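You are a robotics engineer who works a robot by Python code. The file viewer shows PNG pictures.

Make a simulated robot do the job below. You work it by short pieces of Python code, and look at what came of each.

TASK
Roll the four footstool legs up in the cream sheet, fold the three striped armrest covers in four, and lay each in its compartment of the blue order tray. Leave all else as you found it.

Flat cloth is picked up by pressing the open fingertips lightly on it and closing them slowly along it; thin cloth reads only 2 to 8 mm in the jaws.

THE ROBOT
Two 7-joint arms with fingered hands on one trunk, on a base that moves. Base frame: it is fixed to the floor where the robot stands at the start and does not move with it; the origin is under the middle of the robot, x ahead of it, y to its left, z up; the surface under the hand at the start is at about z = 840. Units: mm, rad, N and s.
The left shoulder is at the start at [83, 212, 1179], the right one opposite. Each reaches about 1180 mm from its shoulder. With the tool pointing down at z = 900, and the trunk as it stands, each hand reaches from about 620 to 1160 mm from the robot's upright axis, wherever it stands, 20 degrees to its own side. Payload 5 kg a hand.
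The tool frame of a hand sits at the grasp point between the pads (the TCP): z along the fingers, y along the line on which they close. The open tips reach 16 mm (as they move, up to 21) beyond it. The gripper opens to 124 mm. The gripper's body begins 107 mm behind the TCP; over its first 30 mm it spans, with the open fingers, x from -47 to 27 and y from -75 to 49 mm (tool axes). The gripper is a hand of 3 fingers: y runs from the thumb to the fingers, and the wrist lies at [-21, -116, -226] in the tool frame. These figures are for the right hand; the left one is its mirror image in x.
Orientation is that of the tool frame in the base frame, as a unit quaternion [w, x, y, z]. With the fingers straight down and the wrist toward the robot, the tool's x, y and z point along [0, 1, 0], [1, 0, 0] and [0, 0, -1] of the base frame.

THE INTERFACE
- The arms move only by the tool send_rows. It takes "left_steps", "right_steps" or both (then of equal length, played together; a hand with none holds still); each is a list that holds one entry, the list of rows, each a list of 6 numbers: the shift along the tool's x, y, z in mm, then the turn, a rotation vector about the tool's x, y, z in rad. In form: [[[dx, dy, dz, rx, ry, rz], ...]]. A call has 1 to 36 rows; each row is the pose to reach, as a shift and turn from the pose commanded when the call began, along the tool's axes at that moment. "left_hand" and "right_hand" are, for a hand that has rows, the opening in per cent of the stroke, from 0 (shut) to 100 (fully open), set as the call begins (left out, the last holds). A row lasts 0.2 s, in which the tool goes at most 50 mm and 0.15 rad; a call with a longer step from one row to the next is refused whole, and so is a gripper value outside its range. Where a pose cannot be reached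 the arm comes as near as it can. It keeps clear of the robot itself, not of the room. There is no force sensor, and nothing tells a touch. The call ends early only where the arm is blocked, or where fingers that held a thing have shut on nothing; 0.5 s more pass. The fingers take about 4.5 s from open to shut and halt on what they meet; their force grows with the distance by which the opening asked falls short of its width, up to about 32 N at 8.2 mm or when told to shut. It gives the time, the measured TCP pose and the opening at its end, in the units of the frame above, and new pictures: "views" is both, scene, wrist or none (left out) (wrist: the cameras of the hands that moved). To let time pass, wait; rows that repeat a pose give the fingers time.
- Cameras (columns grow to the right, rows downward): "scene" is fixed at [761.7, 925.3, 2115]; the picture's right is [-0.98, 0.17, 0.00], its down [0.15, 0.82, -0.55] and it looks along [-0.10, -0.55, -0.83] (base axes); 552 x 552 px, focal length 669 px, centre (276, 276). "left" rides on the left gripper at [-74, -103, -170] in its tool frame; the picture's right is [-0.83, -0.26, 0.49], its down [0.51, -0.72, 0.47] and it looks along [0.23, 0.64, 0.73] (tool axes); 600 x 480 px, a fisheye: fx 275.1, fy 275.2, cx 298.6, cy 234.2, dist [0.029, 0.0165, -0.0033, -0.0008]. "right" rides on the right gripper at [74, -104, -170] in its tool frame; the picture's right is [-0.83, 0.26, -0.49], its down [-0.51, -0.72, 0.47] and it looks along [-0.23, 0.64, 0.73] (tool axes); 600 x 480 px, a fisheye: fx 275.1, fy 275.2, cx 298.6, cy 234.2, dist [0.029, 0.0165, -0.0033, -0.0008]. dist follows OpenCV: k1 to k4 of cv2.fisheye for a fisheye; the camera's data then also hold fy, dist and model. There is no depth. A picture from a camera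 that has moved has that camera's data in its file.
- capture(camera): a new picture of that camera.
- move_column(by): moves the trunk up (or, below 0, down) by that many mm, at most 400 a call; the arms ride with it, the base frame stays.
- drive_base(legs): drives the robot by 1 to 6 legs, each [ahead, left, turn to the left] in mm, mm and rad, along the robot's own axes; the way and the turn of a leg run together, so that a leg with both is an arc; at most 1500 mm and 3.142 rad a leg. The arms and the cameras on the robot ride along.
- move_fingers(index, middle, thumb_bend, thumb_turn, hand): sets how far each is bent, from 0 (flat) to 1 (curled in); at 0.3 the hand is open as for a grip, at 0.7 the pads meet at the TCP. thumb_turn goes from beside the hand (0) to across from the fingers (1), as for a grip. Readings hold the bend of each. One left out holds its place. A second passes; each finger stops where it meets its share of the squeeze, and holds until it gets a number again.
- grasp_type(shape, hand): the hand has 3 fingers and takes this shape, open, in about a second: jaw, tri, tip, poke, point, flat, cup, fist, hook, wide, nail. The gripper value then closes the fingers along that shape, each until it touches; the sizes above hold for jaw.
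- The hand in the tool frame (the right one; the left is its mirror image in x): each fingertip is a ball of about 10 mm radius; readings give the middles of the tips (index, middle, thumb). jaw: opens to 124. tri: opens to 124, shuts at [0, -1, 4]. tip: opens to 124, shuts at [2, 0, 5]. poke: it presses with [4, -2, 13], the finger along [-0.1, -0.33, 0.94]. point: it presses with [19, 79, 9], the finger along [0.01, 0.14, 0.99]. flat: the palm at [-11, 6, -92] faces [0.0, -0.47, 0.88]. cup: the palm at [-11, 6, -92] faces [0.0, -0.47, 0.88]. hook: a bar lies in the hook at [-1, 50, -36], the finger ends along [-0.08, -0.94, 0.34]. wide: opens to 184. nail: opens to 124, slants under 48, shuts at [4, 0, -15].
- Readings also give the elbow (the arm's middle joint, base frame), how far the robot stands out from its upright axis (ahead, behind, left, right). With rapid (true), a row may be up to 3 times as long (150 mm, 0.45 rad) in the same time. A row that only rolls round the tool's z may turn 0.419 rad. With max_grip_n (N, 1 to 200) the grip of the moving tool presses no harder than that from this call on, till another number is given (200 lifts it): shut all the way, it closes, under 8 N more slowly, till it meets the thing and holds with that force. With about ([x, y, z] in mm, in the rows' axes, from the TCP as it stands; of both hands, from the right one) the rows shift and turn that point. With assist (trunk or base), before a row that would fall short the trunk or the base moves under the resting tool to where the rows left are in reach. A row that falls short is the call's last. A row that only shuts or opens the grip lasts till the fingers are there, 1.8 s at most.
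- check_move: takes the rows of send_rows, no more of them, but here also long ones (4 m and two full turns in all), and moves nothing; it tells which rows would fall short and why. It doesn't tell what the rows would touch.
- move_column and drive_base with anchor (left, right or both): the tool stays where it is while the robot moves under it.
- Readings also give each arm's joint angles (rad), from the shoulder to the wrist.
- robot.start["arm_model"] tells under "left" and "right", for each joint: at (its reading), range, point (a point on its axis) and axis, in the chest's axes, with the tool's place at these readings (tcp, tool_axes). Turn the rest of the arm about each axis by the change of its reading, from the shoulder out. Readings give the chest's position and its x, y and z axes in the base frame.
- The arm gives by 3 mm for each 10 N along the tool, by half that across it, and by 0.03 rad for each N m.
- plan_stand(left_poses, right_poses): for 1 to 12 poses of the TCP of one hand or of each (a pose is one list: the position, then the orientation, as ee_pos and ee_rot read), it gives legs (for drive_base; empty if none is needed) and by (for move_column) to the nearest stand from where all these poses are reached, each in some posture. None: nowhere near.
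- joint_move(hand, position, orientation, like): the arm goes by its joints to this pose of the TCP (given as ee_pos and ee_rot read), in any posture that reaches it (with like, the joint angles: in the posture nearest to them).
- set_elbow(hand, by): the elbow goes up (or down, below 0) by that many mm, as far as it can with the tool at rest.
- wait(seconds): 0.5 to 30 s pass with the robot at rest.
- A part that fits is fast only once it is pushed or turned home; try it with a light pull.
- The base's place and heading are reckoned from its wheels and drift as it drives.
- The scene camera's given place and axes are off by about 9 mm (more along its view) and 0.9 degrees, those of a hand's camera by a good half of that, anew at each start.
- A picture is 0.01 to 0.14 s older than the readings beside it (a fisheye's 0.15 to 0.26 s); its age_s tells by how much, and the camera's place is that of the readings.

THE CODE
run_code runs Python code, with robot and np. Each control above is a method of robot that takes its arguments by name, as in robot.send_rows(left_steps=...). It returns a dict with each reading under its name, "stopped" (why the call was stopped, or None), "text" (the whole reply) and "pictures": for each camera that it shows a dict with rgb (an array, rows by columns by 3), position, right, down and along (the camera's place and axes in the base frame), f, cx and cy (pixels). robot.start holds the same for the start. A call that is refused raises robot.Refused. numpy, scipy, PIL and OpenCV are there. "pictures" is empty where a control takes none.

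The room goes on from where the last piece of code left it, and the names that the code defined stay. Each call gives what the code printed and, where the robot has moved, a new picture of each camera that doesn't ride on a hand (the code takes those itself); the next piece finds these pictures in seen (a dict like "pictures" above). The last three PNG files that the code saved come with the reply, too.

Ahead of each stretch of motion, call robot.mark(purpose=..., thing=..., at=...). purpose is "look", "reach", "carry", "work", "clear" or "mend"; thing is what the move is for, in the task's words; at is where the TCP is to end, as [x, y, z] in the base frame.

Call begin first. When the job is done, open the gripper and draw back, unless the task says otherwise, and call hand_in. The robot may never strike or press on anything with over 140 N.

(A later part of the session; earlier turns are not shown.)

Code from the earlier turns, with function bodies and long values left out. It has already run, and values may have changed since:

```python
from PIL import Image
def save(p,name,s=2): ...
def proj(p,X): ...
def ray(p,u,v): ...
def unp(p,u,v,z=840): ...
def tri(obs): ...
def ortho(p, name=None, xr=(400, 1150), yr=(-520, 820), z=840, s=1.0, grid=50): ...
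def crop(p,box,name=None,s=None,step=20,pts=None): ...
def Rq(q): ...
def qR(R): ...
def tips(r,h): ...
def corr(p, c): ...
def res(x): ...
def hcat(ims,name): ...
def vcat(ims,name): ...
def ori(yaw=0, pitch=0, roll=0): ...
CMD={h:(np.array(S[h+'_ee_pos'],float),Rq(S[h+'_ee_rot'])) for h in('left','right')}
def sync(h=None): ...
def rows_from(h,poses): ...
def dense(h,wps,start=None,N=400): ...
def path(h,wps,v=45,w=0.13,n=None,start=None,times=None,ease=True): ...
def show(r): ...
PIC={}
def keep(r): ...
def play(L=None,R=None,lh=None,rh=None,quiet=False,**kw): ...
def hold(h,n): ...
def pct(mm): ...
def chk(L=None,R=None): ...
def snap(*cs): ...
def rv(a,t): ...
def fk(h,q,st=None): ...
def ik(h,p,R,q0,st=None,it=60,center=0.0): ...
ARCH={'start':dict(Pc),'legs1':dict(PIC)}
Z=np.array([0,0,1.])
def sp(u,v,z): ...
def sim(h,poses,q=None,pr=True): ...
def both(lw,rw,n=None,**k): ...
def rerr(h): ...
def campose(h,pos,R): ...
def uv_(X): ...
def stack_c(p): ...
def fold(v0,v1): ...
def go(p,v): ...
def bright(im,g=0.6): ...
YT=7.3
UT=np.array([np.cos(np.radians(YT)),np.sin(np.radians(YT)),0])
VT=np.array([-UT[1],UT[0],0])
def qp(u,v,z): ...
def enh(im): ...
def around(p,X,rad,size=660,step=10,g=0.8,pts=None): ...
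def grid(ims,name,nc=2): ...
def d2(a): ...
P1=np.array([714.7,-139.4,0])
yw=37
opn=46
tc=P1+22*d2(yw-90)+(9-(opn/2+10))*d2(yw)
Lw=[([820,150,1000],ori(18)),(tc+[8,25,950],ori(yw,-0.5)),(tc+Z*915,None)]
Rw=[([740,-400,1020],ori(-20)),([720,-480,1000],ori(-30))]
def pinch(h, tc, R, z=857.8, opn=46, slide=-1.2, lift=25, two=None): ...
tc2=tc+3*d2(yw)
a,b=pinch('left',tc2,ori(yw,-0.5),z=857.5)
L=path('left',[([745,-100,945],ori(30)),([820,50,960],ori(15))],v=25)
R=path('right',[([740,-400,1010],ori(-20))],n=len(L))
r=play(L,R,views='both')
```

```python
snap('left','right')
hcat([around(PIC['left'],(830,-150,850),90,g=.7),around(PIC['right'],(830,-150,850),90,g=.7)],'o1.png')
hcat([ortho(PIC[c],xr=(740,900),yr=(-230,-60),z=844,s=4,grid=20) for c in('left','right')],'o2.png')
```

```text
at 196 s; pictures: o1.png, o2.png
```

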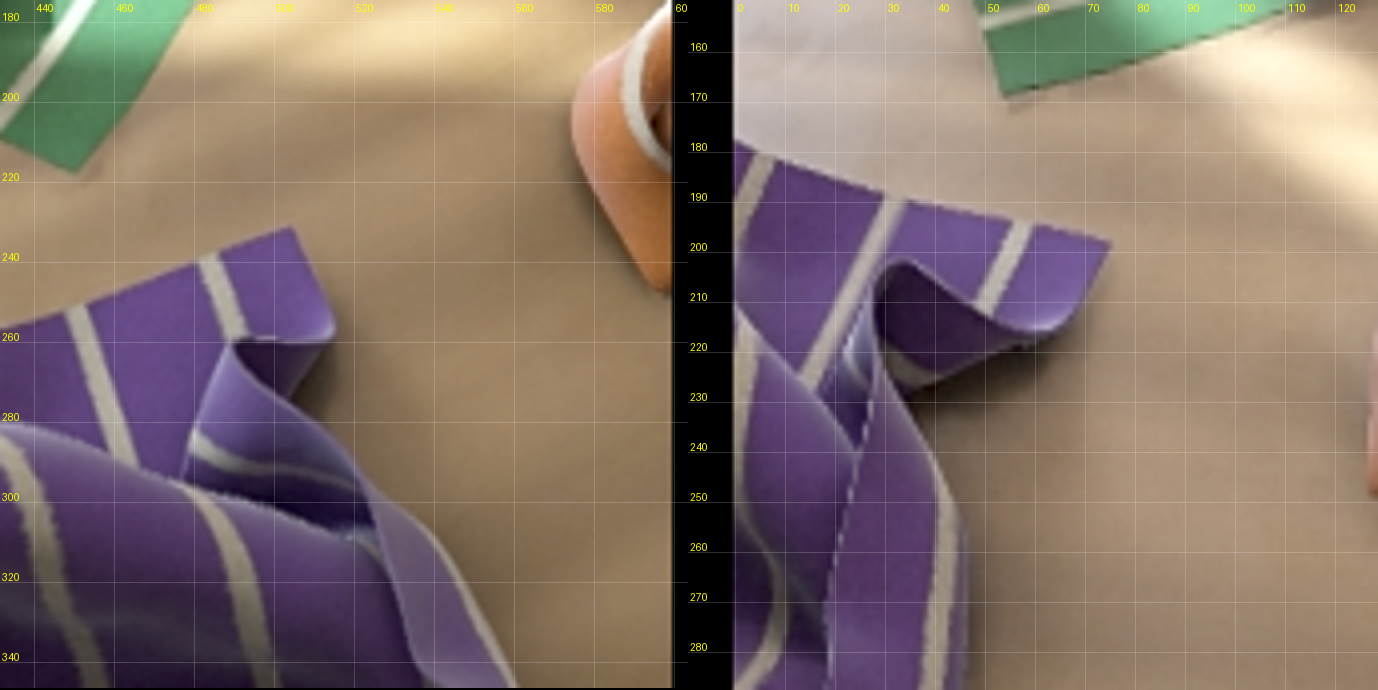

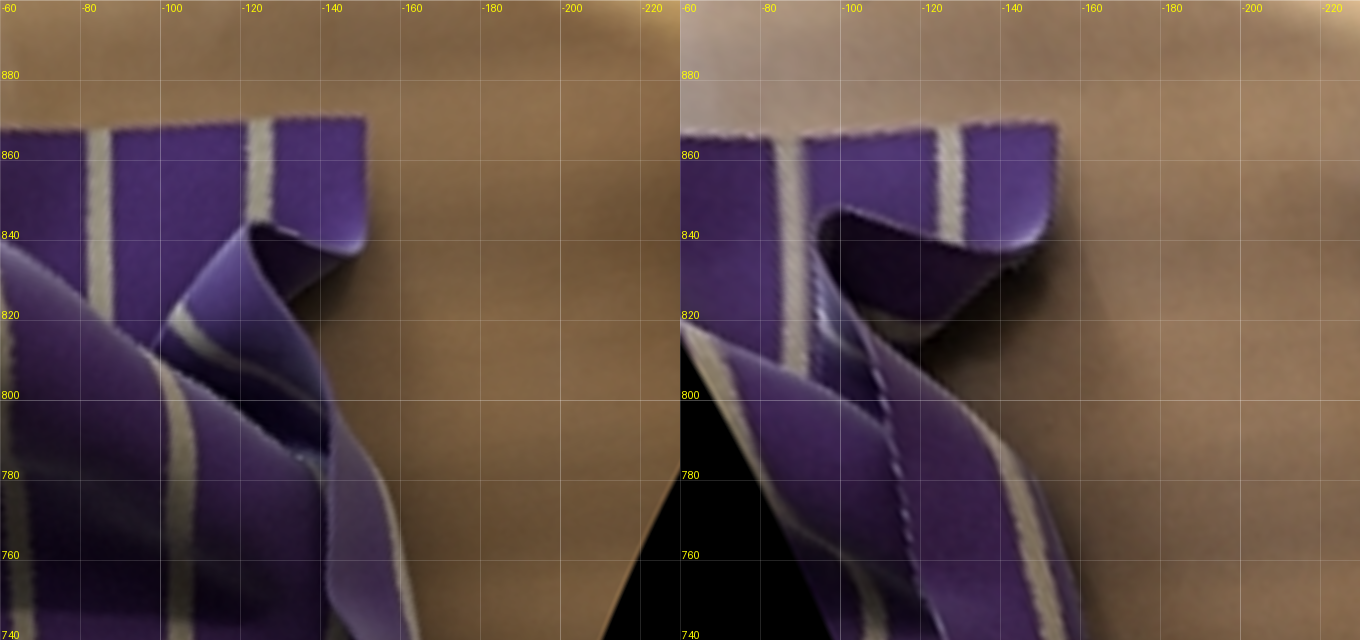

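```python
yw=-60; opn=58
th=np.array([839,-94,0.]); tc=th+(opn/2+11)*d2(yw)
print(tc)
robot.mark(purpose='reach',thing='purple armrest cover',at=list(tc+Z*859))
R=path('right',[([820,-230,975],ori(-45)),(tc+[0,-8,925],ori(yw,0.6)),(tc+Z*900,None)],v=35)
L=path('left',[(CMD['left'][0],ori(5,0,-35))],n=6)
chk(L+[L[-1]]*(len(R)-len(L)),R); sim('left',L);sim('right',R)
r=play(L,R,rh=pct(opn),views='both')
print(tips(r,'right').round())
hcat([Image.fromarray(PIC[c]['rgb']) for c in('left','right')],'o3.png')
hcat([ortho(PIC[c],xr=(760,920),yr=(-210,-40),z=844,s=4,grid=20) for c in('left','right')],'o2.png')
```

```text
[ 859.         -128.64101615    0.        ]
every row is in reach
left fingertips at the last pose, as now bent (base frame): [[825.0, 38.0, 963.0], [822.0, 60.0, 946.0], [810.0, 47.0, 957.0]]
right fingertips at the last pose, as now bent (base frame): [[887.0, -161.0, 896.0], [867.0, -173.0, 896.0], [838.0, -92.0, 897.0]]
left max err 0.0 0.000 lowest elbow [ 430.  543. 1159.] end q [ 2.06  0.83 -1.6   1.85  1.02 -0.77  1.54] end elbow [ 430.  543. 1159.]
right max err 0.1 0.000 lowest elbow [ 527. -382. 1238.] end q [ 2.28  0.43 -1.92  1.5  -1.97  1.64 -1.01] end elbow [ 527. -382. 1238.]
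t 198.2 stopped: None
  left [819.7, 50.1, 960.3] err [-0.3  0.1  0.3] rot err 0.004 w 0.0 J [ 2.06  0.84 -1.59  1.85  1.02 -0.78  1.54] elb [ 430.  542. 1158.]
  right [859.3, -129.1, 899.8] err [ 0.3 -0.5 -0.2] rot err 0.003 w 58.1 J [ 2.28  0.43 -1.93  1.5  -1.97  1.63 -1.01] elb [ 528. -382. 1239.]
[[ 886. -158.  895.]
 [ 865. -171.  896.]
 [ 840.  -95.  896.]]
at 198 s; pictures: scene, o3.png, o2.png
```

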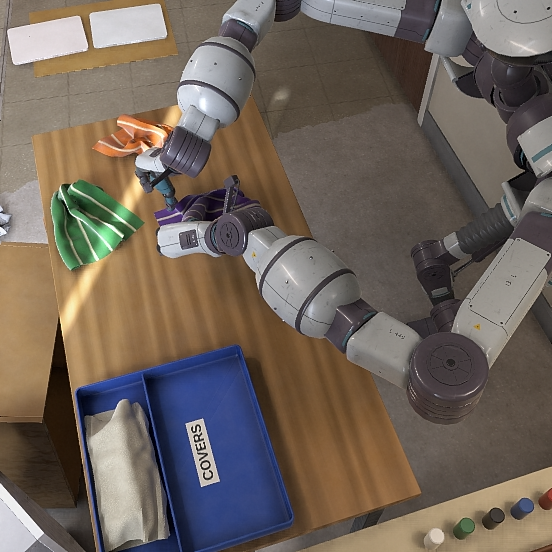

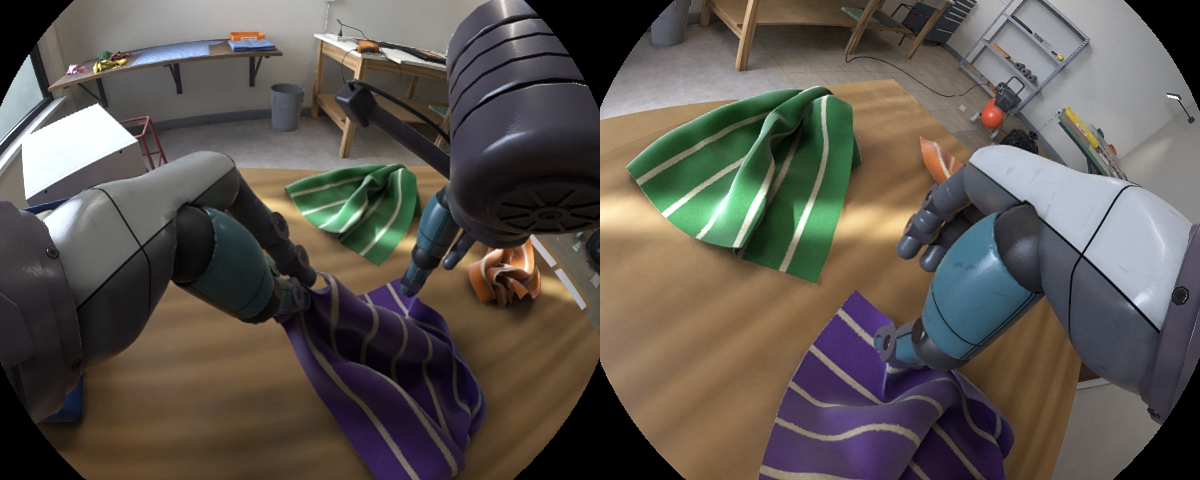

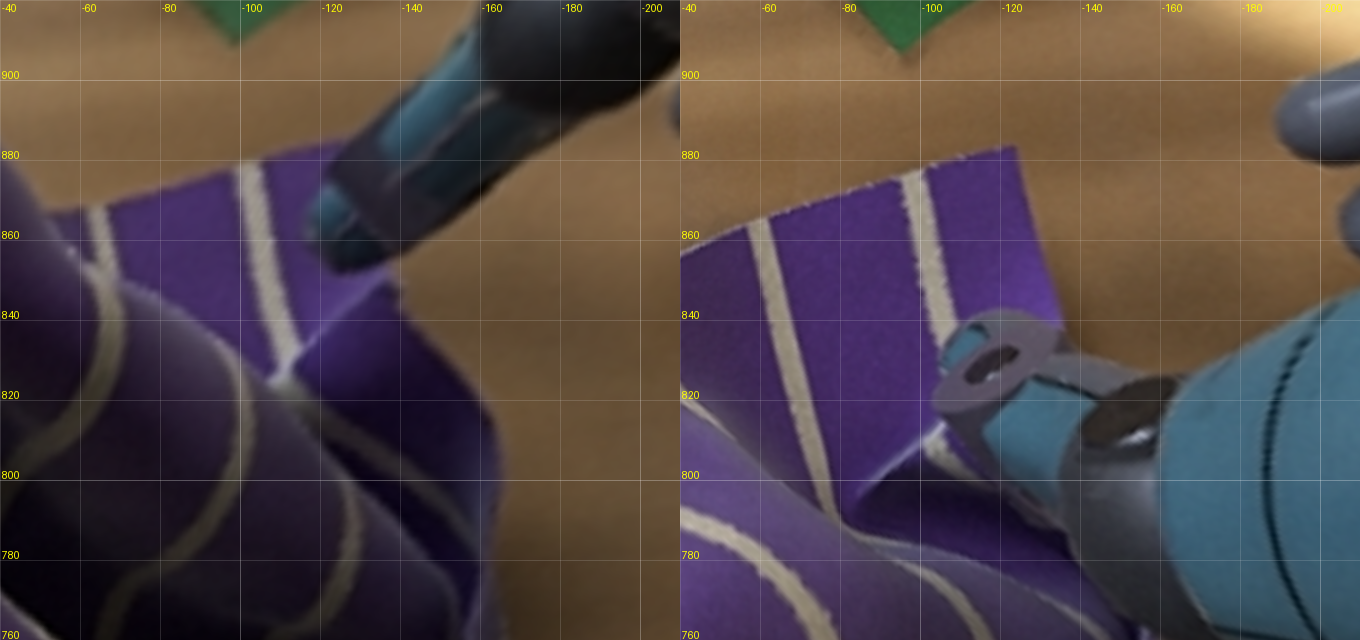

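```python
tc=np.array([856.5,-105.5,0]);Rr=ori(-30,0.6)
play(R=path('right',[(tc+Z*880,Rr)]),rh=pct(54),quiet=True)
a,b=pinch('right',tc,Rr,z=858.3,opn=54,slide=-1.6)
r=play(R=path('right',[(CMD['right'][0]+[0,-12,40],None)],v=14),views='both')
snap('left')
grid([a,b,Image.fromarray(PIC['left']['rgb']),Image.fromarray(PIC['right']['rgb'])],'o3.png')
```

```text
down [857.4, -105.6, 861.0] [856.2 856.9 857.2] [-0.0012  0.0002  0.0044]
shut [842.3, -97.1, 861.8] 0.0 [[8.1, 4.0, 4.4], [-16.7, 4.3, 6.6], [0.1, -10.9, 5.2]]
t 209.0 stopped: None
  left [819.7, 50.2, 960.5] err [-0.3  0.2  0.5] rot err 0.005 w 0.0 J [ 2.06  0.84 -1.59  1.85  1.02 -0.78  1.54] elb [ 430.  542. 1157.]
  right [842.9, -109.7, 899.1] err [ 0.3 -0.2  0.5] rot err 0.005 w 0.0 J [ 2.31  0.54 -1.96  1.69 -2.1   1.37 -1.35] elb [ 505. -429. 1248.]
at 209 s; pictures: scene, o3.png
```

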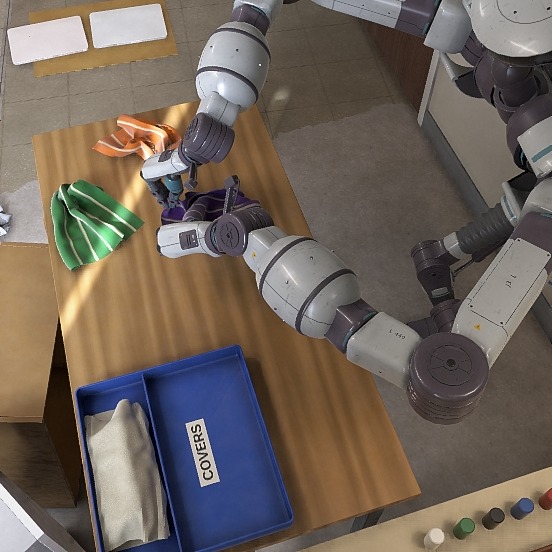

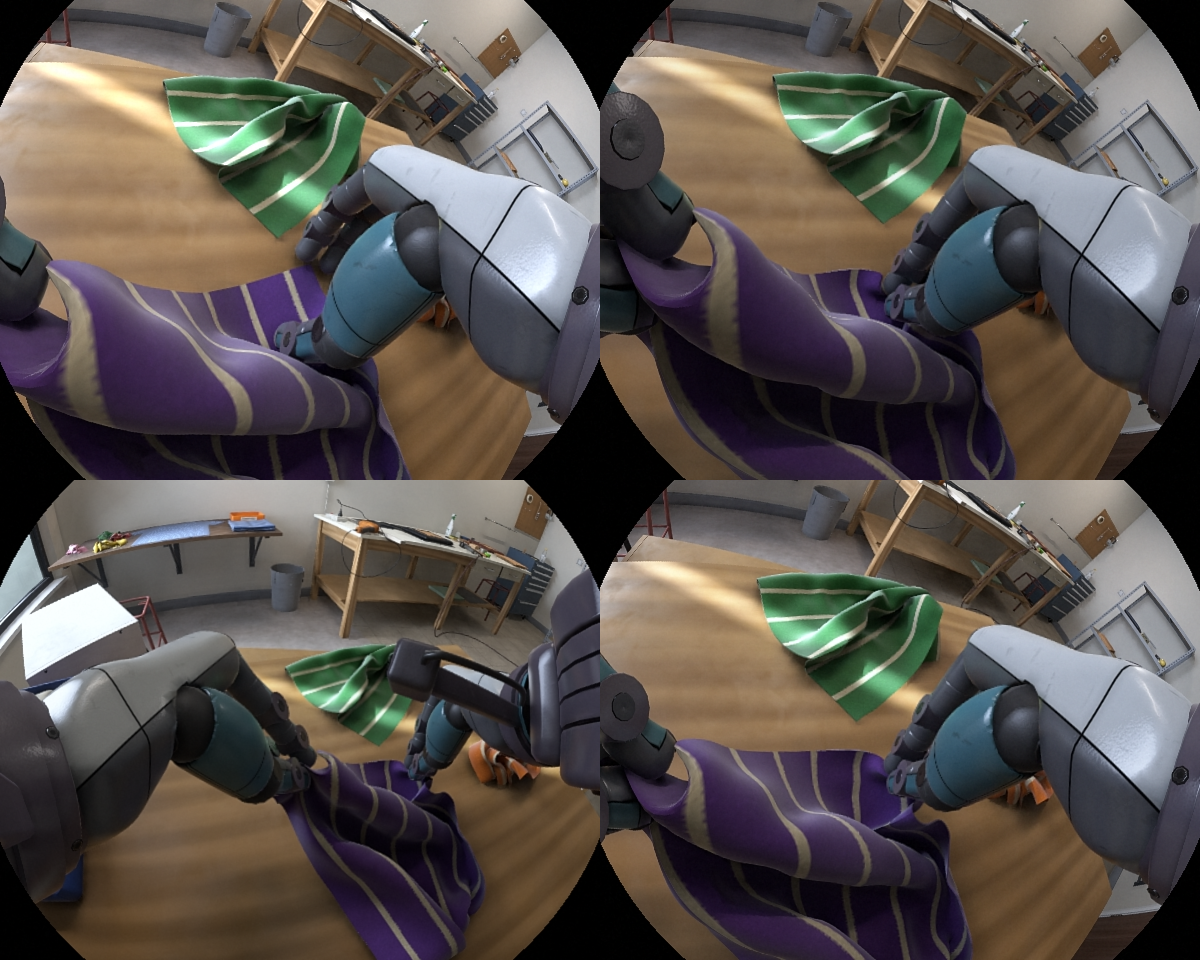

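```python
W0=np.array([800,100,0.])
def wp(u,v,z): return W0+u*UT+v*VT+z*Z
robot.mark(purpose='work',thing='purple armrest cover',at=list(wp(-40,116,1240)))
Lw=[(wp(-10,50,1060),ori(7,0,-20)),(wp(-40,116,1240),ori(YT,5,-12))]
Rw=[(wp(-10,-165,1050),ori(-20,0,8)),(wp(-40,-116,1240),ori(-12,5,12))]
L,R=both(Lw,Rw,times=[5,6])
chk(L,R); sim('left',L);sim('right',R)
r=play(L,R,views='both')
hcat([Image.fromarray(PIC[c]['rgb']) for c in('left','right')],'o3.png')
crop(PIC['scene'],(100,80,340,360),'o2.png',step=0,s=4)
```

```text
every row is in reach
left fingertips at the last pose, as now bent (base frame): [[752.0, 198.0, 1238.0], [747.0, 225.0, 1232.0], [736.0, 208.0, 1235.0]]
right fingertips at the last pose, as now bent (base frame): [[780.0, -12.0, 1237.0], [774.0, -36.0, 1232.0], [767.0, -18.0, 1236.0]]
left max err 0.2 0.000 lowest elbow [ 425.  548. 1165.] end q [ 2.54  0.99 -1.51  1.92  1.37 -1.38  1.17] end elbow [ 349.  591. 1302.]
right max err 0.2 0.000 lowest elbow [ 502. -433. 1254.] end q [ 2.65  0.6  -1.67  1.8  -1.8   1.38 -1.62] end elbow [ 442. -453. 1386.]
t 212.4 stopped: None
  left [744.7, 210.1, 1240.1] err [-0.9  0.1  0.1] rot err 0.005 w 0.0 J [ 2.55  0.99 -1.52  1.92  1.38 -1.38  1.17] elb [ 349.  591. 1303.]
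  right [775.1, -20.5, 1240.5] err [ 0.  -0.4  0.5] rot err 0.006 w 0.0 J [ 2.65  0.6  -1.67  1.8  -1.81  1.38 -1.61] elb [ 442. -454. 1386.]
at 212 s; pictures: scene, o3.png, o2.png
```

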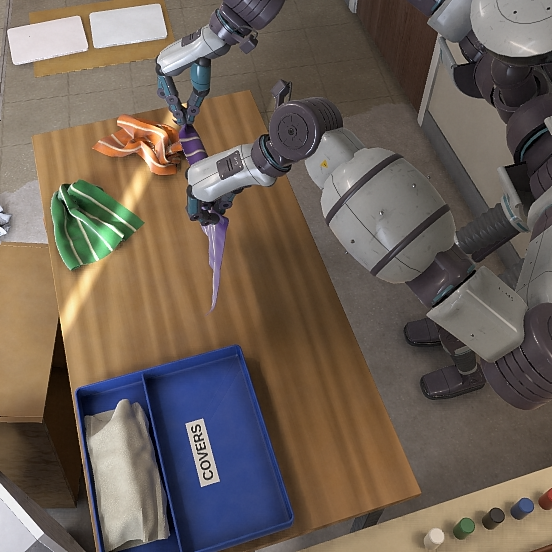

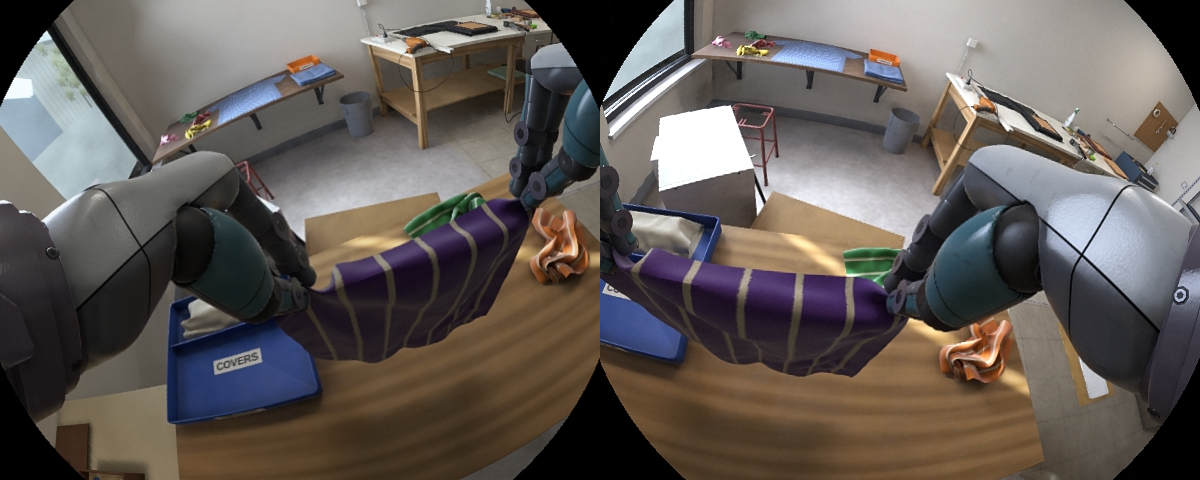

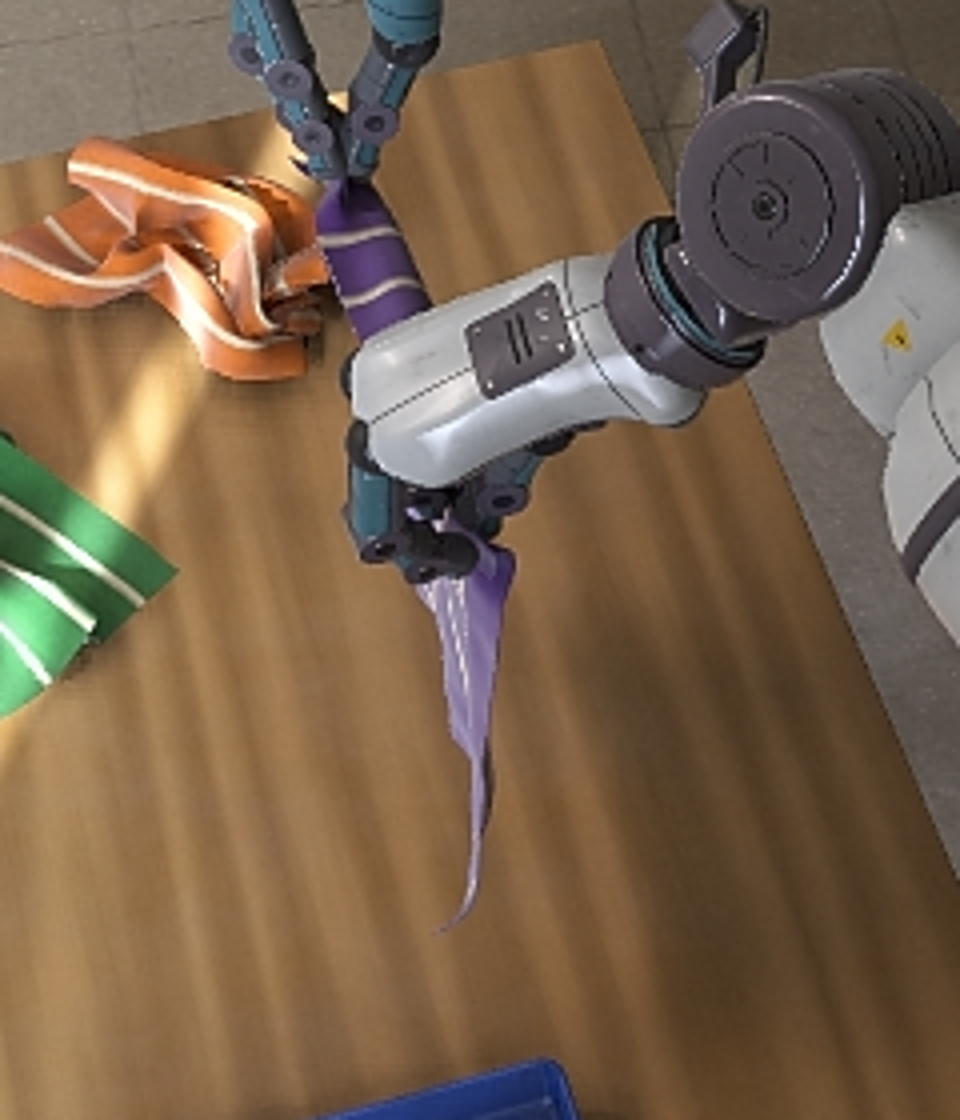

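```python
snap()
grid([bright(crop(PIC['left'],(260,180,560,400),s=3),.7),bright(crop(PIC['right'],(0,230,320,400),s=3),.7)],'o1.png',nc=1)
print(tri([(PIC['left'],312,359),(PIC['scene'],208.5,313)]))
print(tri([(PIC['left'],490,313),(PIC['right'],253,377)]))
```

```text
(array([775. , 262.3, 981.2]), array([7.3, 7.3]))
(array([755.9, -28.7, 994.9]), array([2.3, 2.3]))
at 216 s; pictures: o1.png
```

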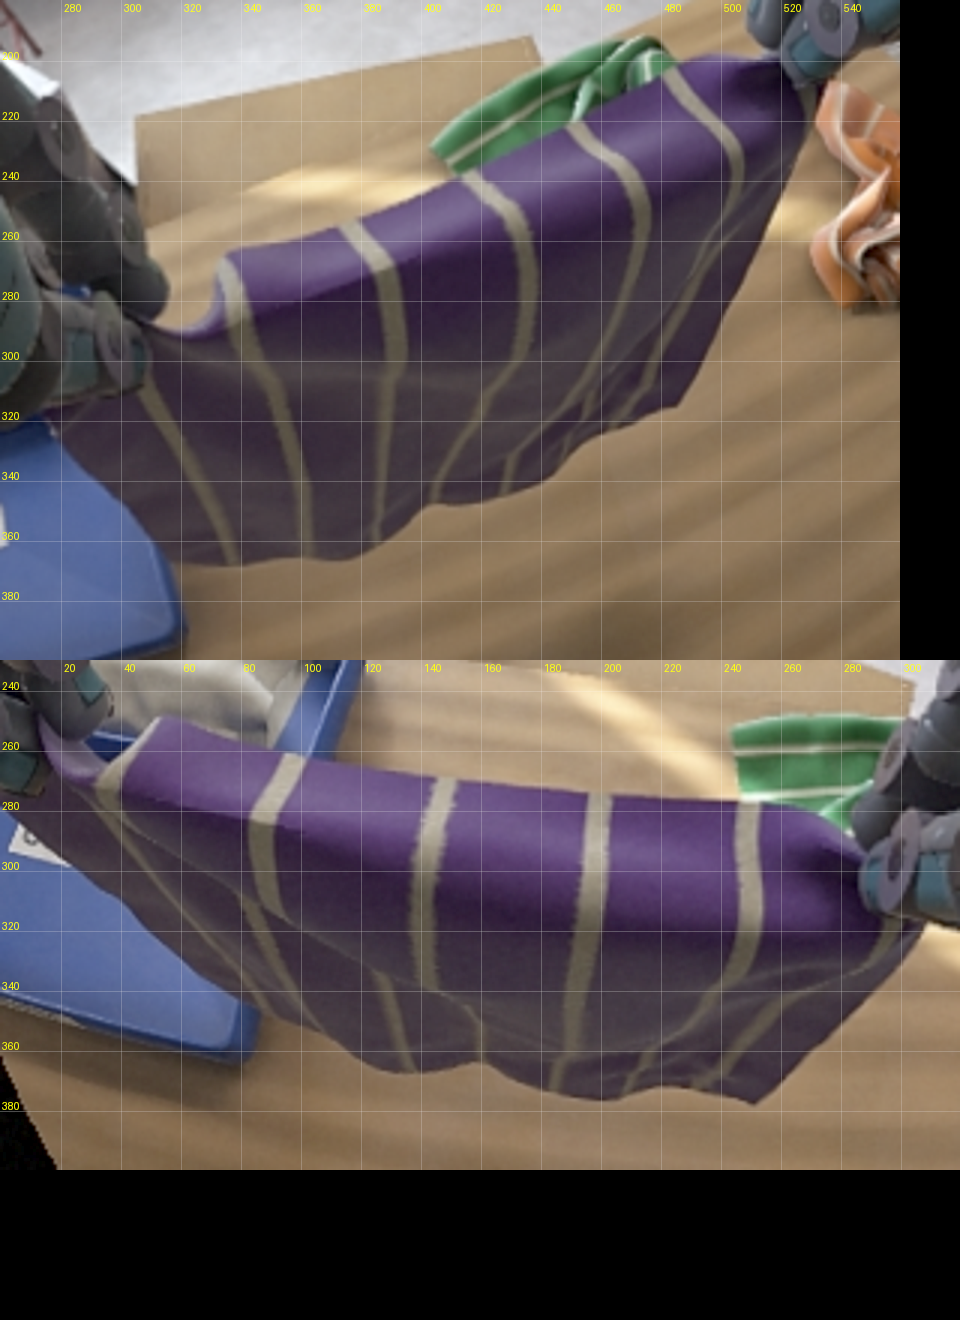

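```python
robot.mark(purpose='work',thing='purple armrest cover',at=list(wp(-90,117,948)))
def two(pts,oL,oR,hv=117,v0=0,**k):
    return both([(wp(u,v0+hv,z),oL) for u,z in pts],[(wp(u,v0-hv,z),oR) for u,z in pts],**k)
oL=ori(YT,0,-12);oR=ori(-12,0,12)
L,R=two([(60,1190),(125,1130),(112,1092),(20,1020),(-90,948)],oL,oR,times=[4,3.5,2,4,4.5])
chk(L,R); sim('left',L);sim('right',R)
r=play(L,R,views='both')
hcat([Image.fromarray(PIC[c]['rgb']) for c in('left','right')],'o3.png')
def orthoT(p,ur,vr,z,s=2,O=None,name=None,grid=20):
    O=W0 if O is None else O
    q=dict(p); M=np.stack([UT,VT,Z]); q['position']=M@(p['position']-O)
    for k in('right','down','along'): q[k]=M@p[k]
    return ortho(q,name,xr=ur,yr=vr,z=z,s=s,grid=grid)
vcat([orthoT(PIC[c],(-120,160),(-200,200),846,s=1.8) for c in('scene','left','right')],'o1.png')
```

```text
every row is in reach
left fingertips at the last pose, as now bent (base frame): [[701.0, 193.0, 946.0], [696.0, 220.0, 940.0], [686.0, 203.0, 944.0]]
right fingertips at the last pose, as now bent (base frame): [[731.0, -20.0, 945.0], [725.0, -43.0, 940.0], [717.0, -26.0, 944.0]]
left max err 0.1 0.000 lowest elbow [ 327.  625. 1194.] end q [ 2.2   1.11 -1.7   2.18  0.99 -1.13  1.41] end elbow [ 327.  625. 1194.]
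right max err 0.2 0.000 lowest elbow [ 471. -484. 1256.] end q [ 2.34  0.68 -1.87  2.06 -2.18  1.23 -1.31] end elbow [ 471. -484. 1256.]
t 220.9 stopped: None
  left [695.6, 204.5, 948.6] err [-0.3 -0.1  0.6] rot err 0.005 w 0.0 J [ 2.19  1.11 -1.7   2.17  0.99 -1.13  1.41] elb [ 327.  624. 1194.]
  right [725.6, -27.7, 948.1] err [ 0.  -0.2  0.1] rot err 0.006 w 0.0 J [ 2.34  0.68 -1.87  2.07 -2.19  1.23 -1.3 ] elb [ 470. -484. 1258.]
at 221 s; pictures: scene, o3.png, o1.png
```

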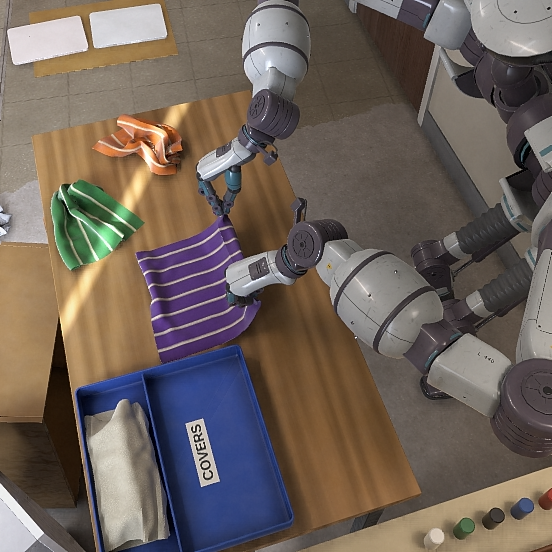

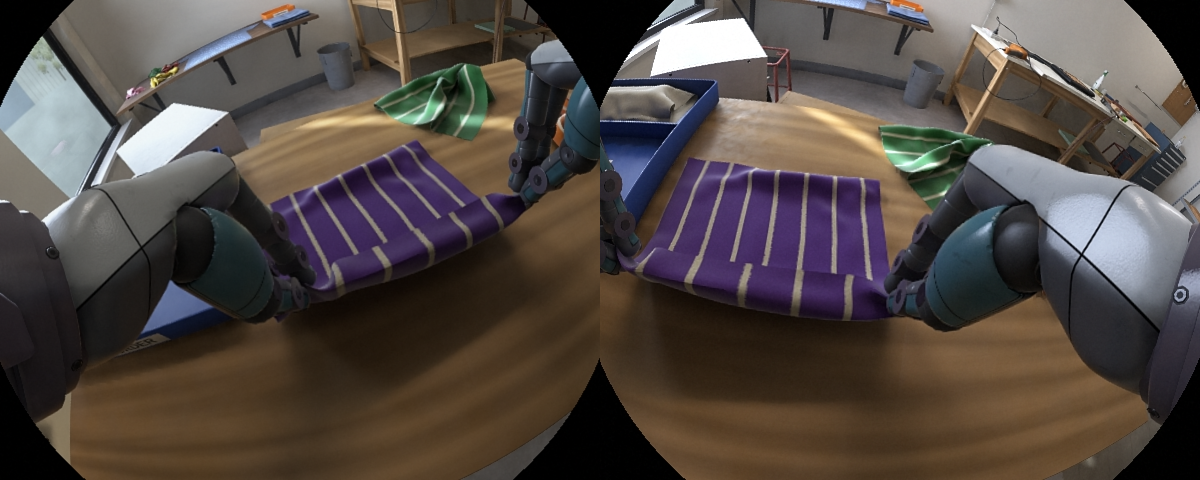

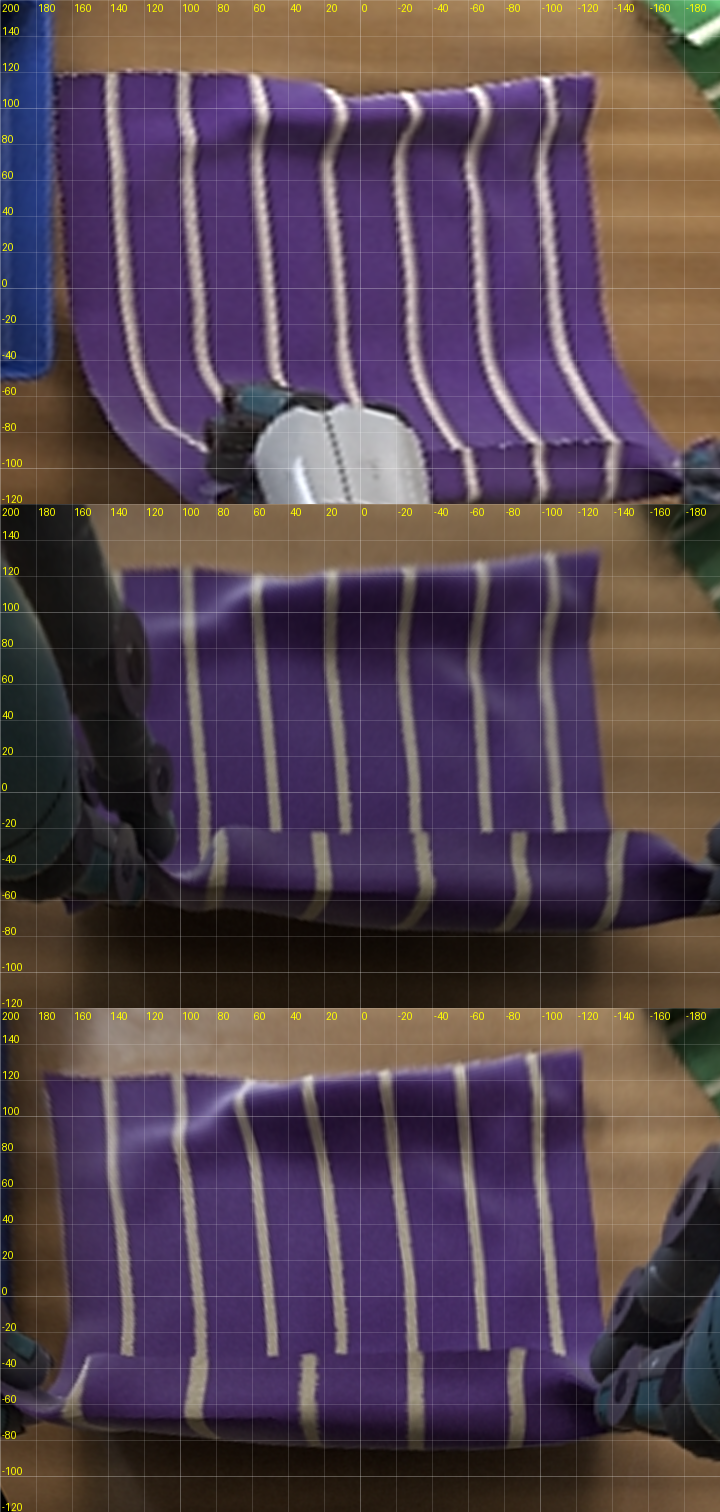

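```python
L,R=two([(-135,940)],oL,oR,v0=-18,v=14)
chk(L,R)
r=play(L,R,views='both')
vcat([orthoT(PIC[c],(-160,120),(-200,200),846,s=1.8) for c in('scene','left','right')],'o1.png')
```

```text
every row is in reach
left fingertips at the last pose, as now bent (base frame): [[659.0, 169.0, 938.0], [654.0, 196.0, 931.0], [643.0, 179.0, 936.0]]
right fingertips at the last pose, as now bent (base frame): [[688.0, -43.0, 937.0], [682.0, -67.0, 932.0], [675.0, -49.0, 936.0]]
t 226.3 stopped: None
  left [652.8, 180.8, 940.3] err [-0.7 -0.2  0.3] rot err 0.005 w 0.0 J [ 2.17  1.11 -1.68  2.28  0.93 -1.19  1.51] elb [ 326.  625. 1187.]
  right [684.2, -50.9, 940.4] err [1.  0.2 0.4] rot err 0.006 w 0.0 J [ 2.34  0.75 -1.88  2.18 -2.22  1.26 -1.26] elb [ 449. -513. 1250.]
at 226 s; pictures: scene, o1.png
```

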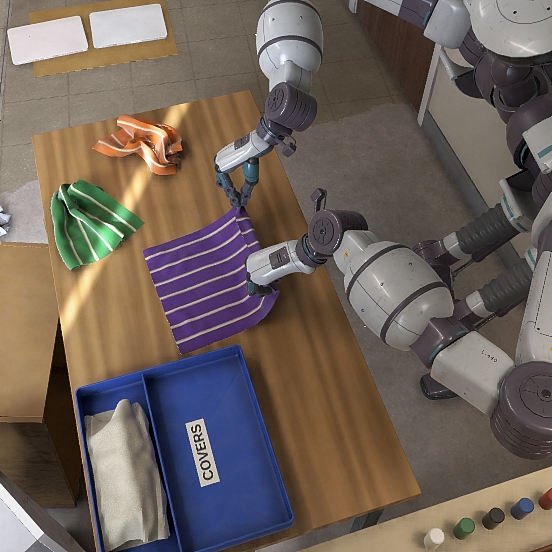

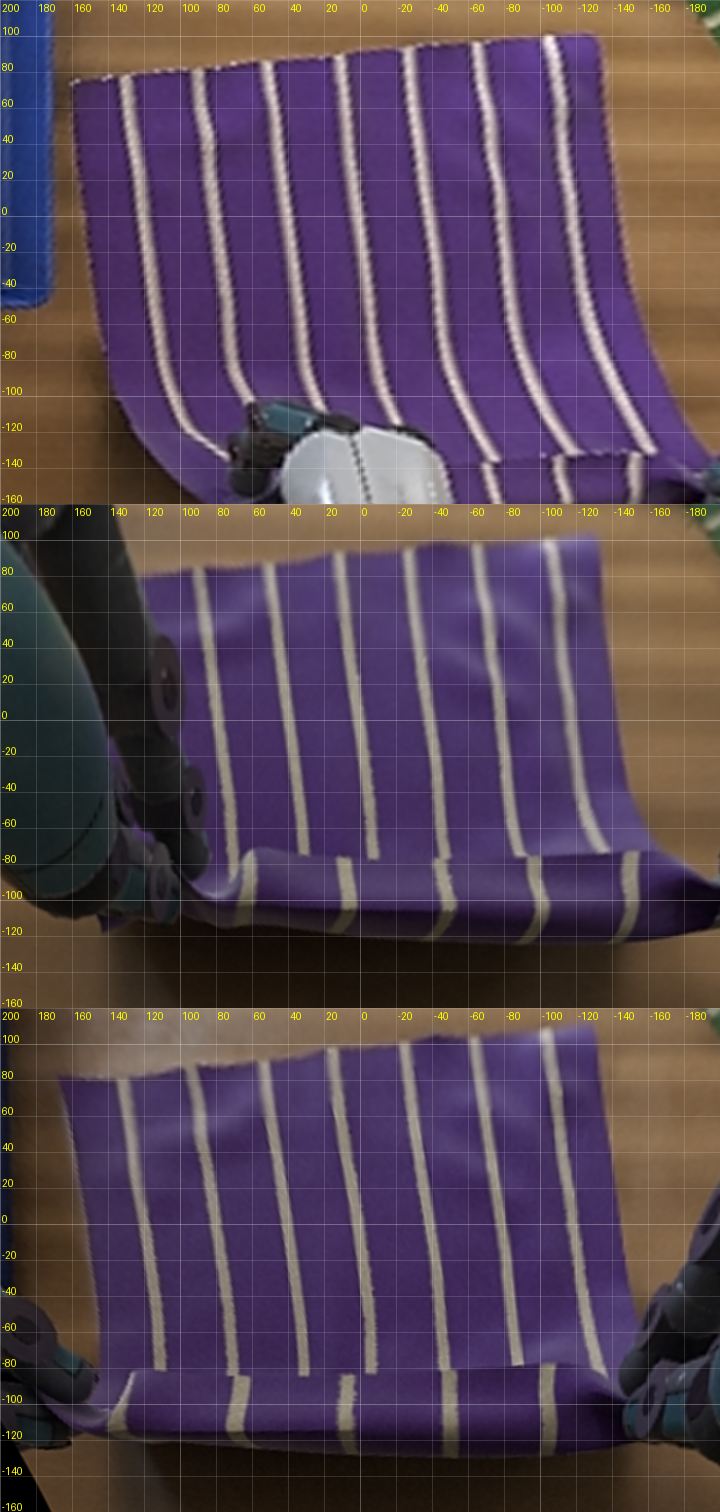

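```python
robot.mark(purpose='work',thing='purple armrest cover',at=list(wp(31,134,868)))
oL2=ori(YT+5,0,-10);oR2=ori(-8,0,10)
Lw=[(wp(-85,112,945),None),(wp(-30,124,921),None),(wp(10,131,889),oL2),(wp(29,134,869),None)]
Rw=[(wp(-70,-120,945),None),(wp(-10,-110,921),None),(wp(35,-105,889),oR2),(wp(55,-103,869),None)]
L,R=both(Lw,Rw,times=[2.5,2.5,2.5,2])
chk(L,R)
r=play(L,R,views='both')
vcat([orthoT(PIC[c],(-120,130),(-200,200),850,s=1.8) for c in('scene','left','right')],'o1.png')
hcat([Image.fromarray(PIC[c]['rgb']) for c in('left','right')],'o3.png')
```

```text
every row is in reach
left fingertips at the last pose, as now bent (base frame): [[818.0, 225.0, 866.0], [811.0, 252.0, 860.0], [801.0, 234.0, 865.0]]
right fingertips at the last pose, as now bent (base frame): [[872.0, 13.0, 866.0], [868.0, -12.0, 862.0], [859.0, 5.0, 865.0]]
t 229.1 stopped: None
  left [810.7, 236.7, 869.1] err [-1.   0.1  0.1] rot err 0.003 w 0.0 J [ 2.09  0.97 -1.74  1.85  0.92 -1.02  1.38] elb [ 383.  586. 1166.]
  right [868.6, 4.4, 869.8] err [ 1.  -0.4  0.8] rot err 0.003 w 0.0 J [ 2.21  0.48 -1.9   1.61 -2.17  1.   -1.55] elb [ 522. -403. 1209.]
at 229 s; pictures: scene, o1.png, o3.png
```

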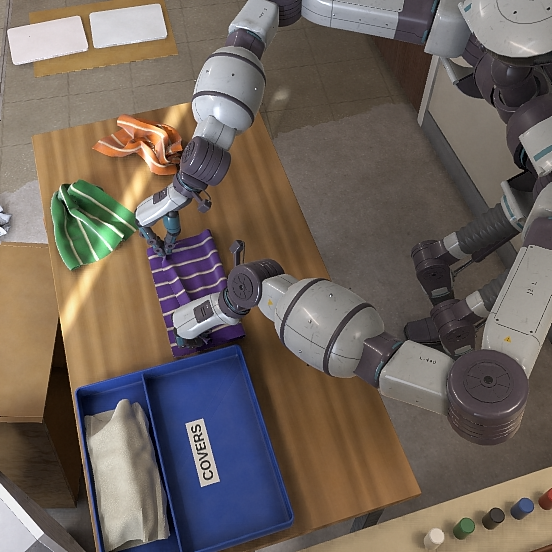

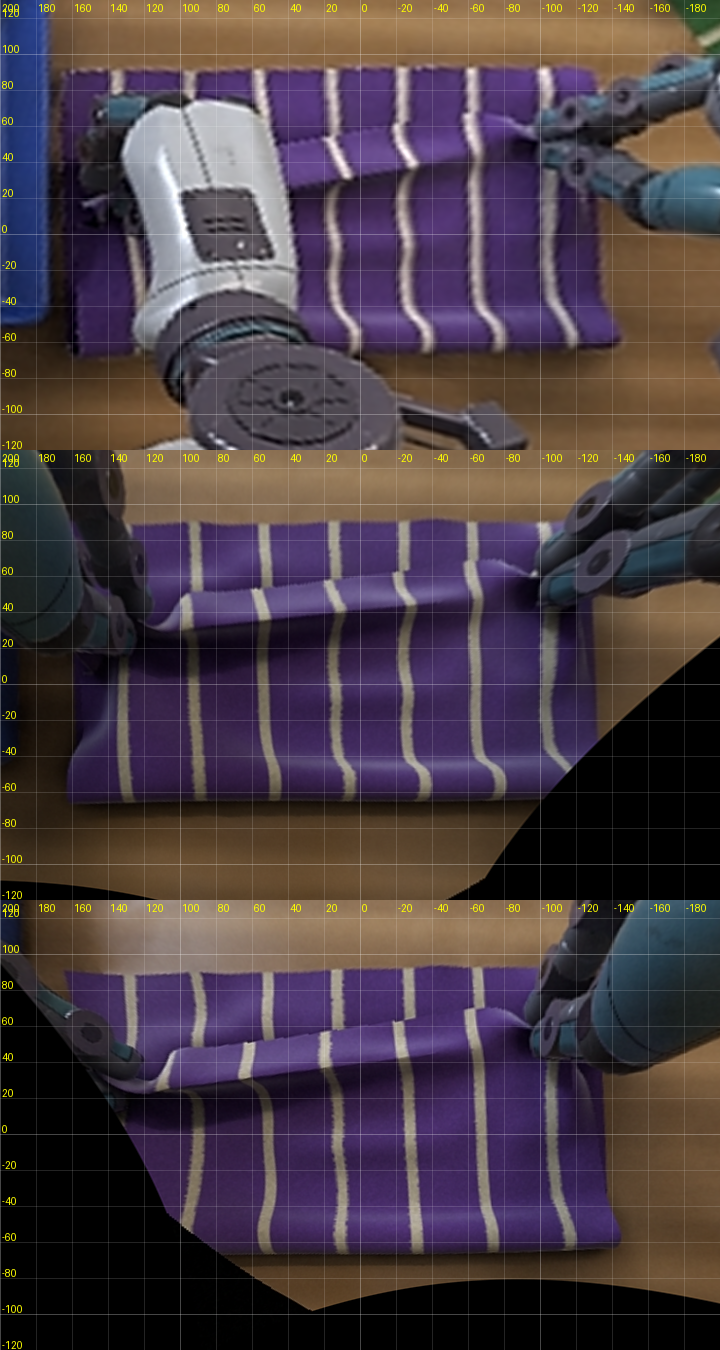

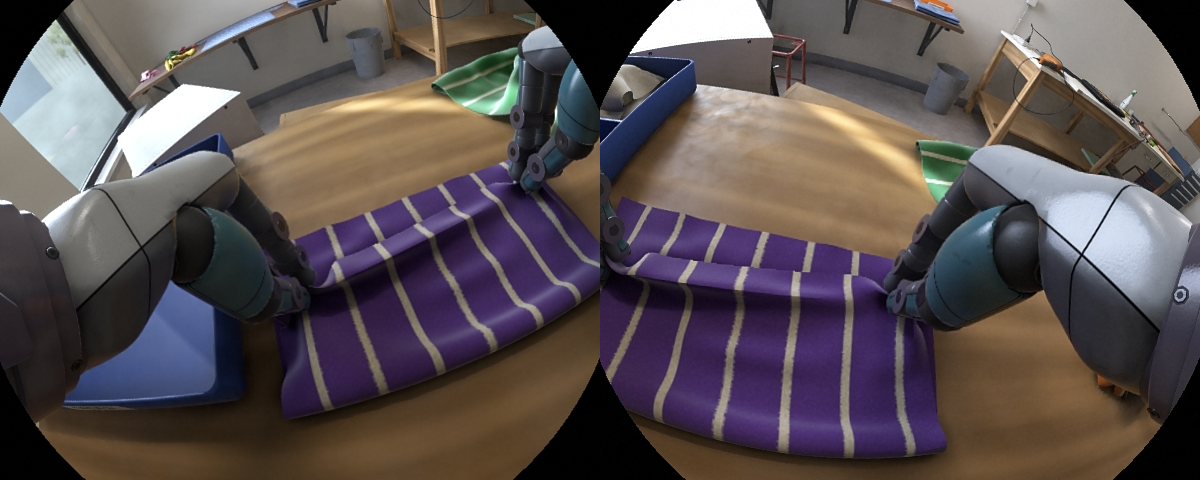

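```python
oL2=ori(YT,0,-10);oR2=ori(-12,0,10)
L,R=both([(wp(40,138,880),None),(wp(53,139,868),oL2)],[(wp(56,-101,878),None),(wp(59,-100,868),oR2)],n=5)
r=play(L,R,views='both')
vcat([orthoT(PIC[c],(-120,130),(-200,200),850,s=1.8) for c in('scene','left','right')],'o1.png')
```

```text
t 234.3 stopped: None
  left [834.4, 244.9, 868.2] err [-0.5  0.3  0.2] rot err 0.005 w 0.0 J [ 2.09  0.96 -1.73  1.76  1.   -0.94  1.22] elb [ 388.  581. 1164.]
  right [872.2, 7.6, 869.0] err [ 1.  -0.7  1. ] rot err 0.004 w 0.0 J [ 2.21  0.46 -1.9   1.6  -2.18  1.06 -1.48] elb [ 526. -392. 1208.]
at 234 s; pictures: scene, o1.png
```

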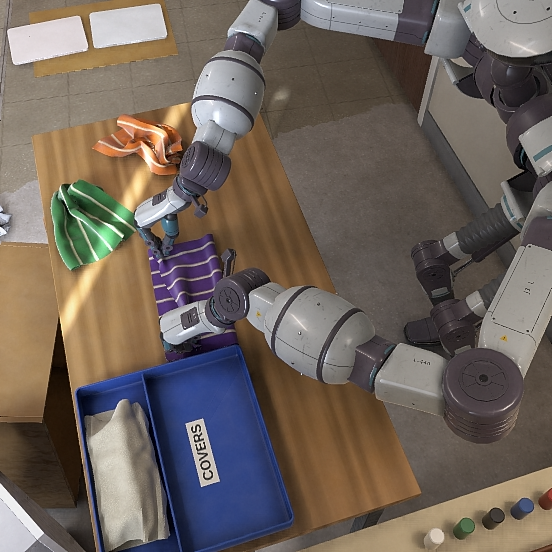

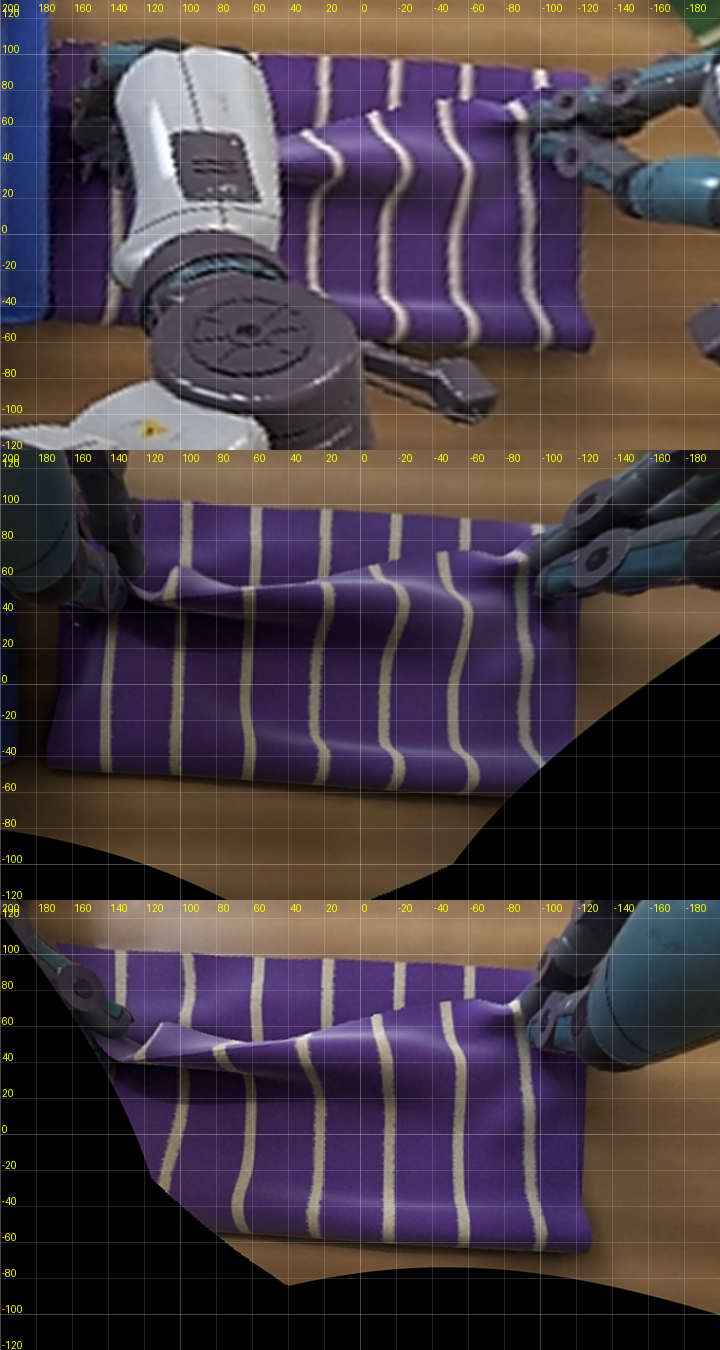

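```python
robot.mark(purpose='clear',thing='purple armrest cover',at=list(wp(60,139,950)))
L,R=both([(wp(60,139,872),None)],[(wp(62,-100,872),None)],n=3)
play(L,R,lh=pct(44),rh=pct(36),quiet=True)
L,R=both([(wp(66,139,915),None),(wp(50,110,985),ori(-20,0,-4))],[(wp(66,-102,915),None),(wp(60,-230,990),ori(-5,0,0))],v=35)
chk(L,R)
r=play(L,R,lh=pct(100),rh=pct(50),views='both')
vcat([orthoT(PIC[c],(-120,130),(-200,200),850,s=1.8) for c in('scene','left','right')],'o1.png')
hcat([Image.fromarray(PIC[c]['rgb']) for c in('left','right')],'o3.png')
```

```text
every row is in reach
left fingertips at the last pose, as now bent (base frame): [[862.0, 197.0, 980.0], [869.0, 219.0, 979.0], [803.0, 227.0, 981.0]]
right fingertips at the last pose, as now bent (base frame): [[917.0, -115.0, 986.0], [915.0, -139.0, 986.0], [860.0, -118.0, 988.0]]
t 237.4 stopped: None
  left [834.8, 216.1, 985.2] err [-0.8  0.6  0.2] rot err 0.004 w 101.8 J [ 2.23  0.93 -1.66  1.7   1.39 -0.95  0.53] elb [ 397.  573. 1212.]
  right [889.0, -120.8, 991.0] err [ 0.3 -0.3  1. ] rot err 0.006 w 48.8 J [ 2.39  0.62 -1.89  1.6  -1.96  1.12 -1.93] elb [ 481. -460. 1279.]
at 237 s; pictures: scene, o1.png, o3.png
```

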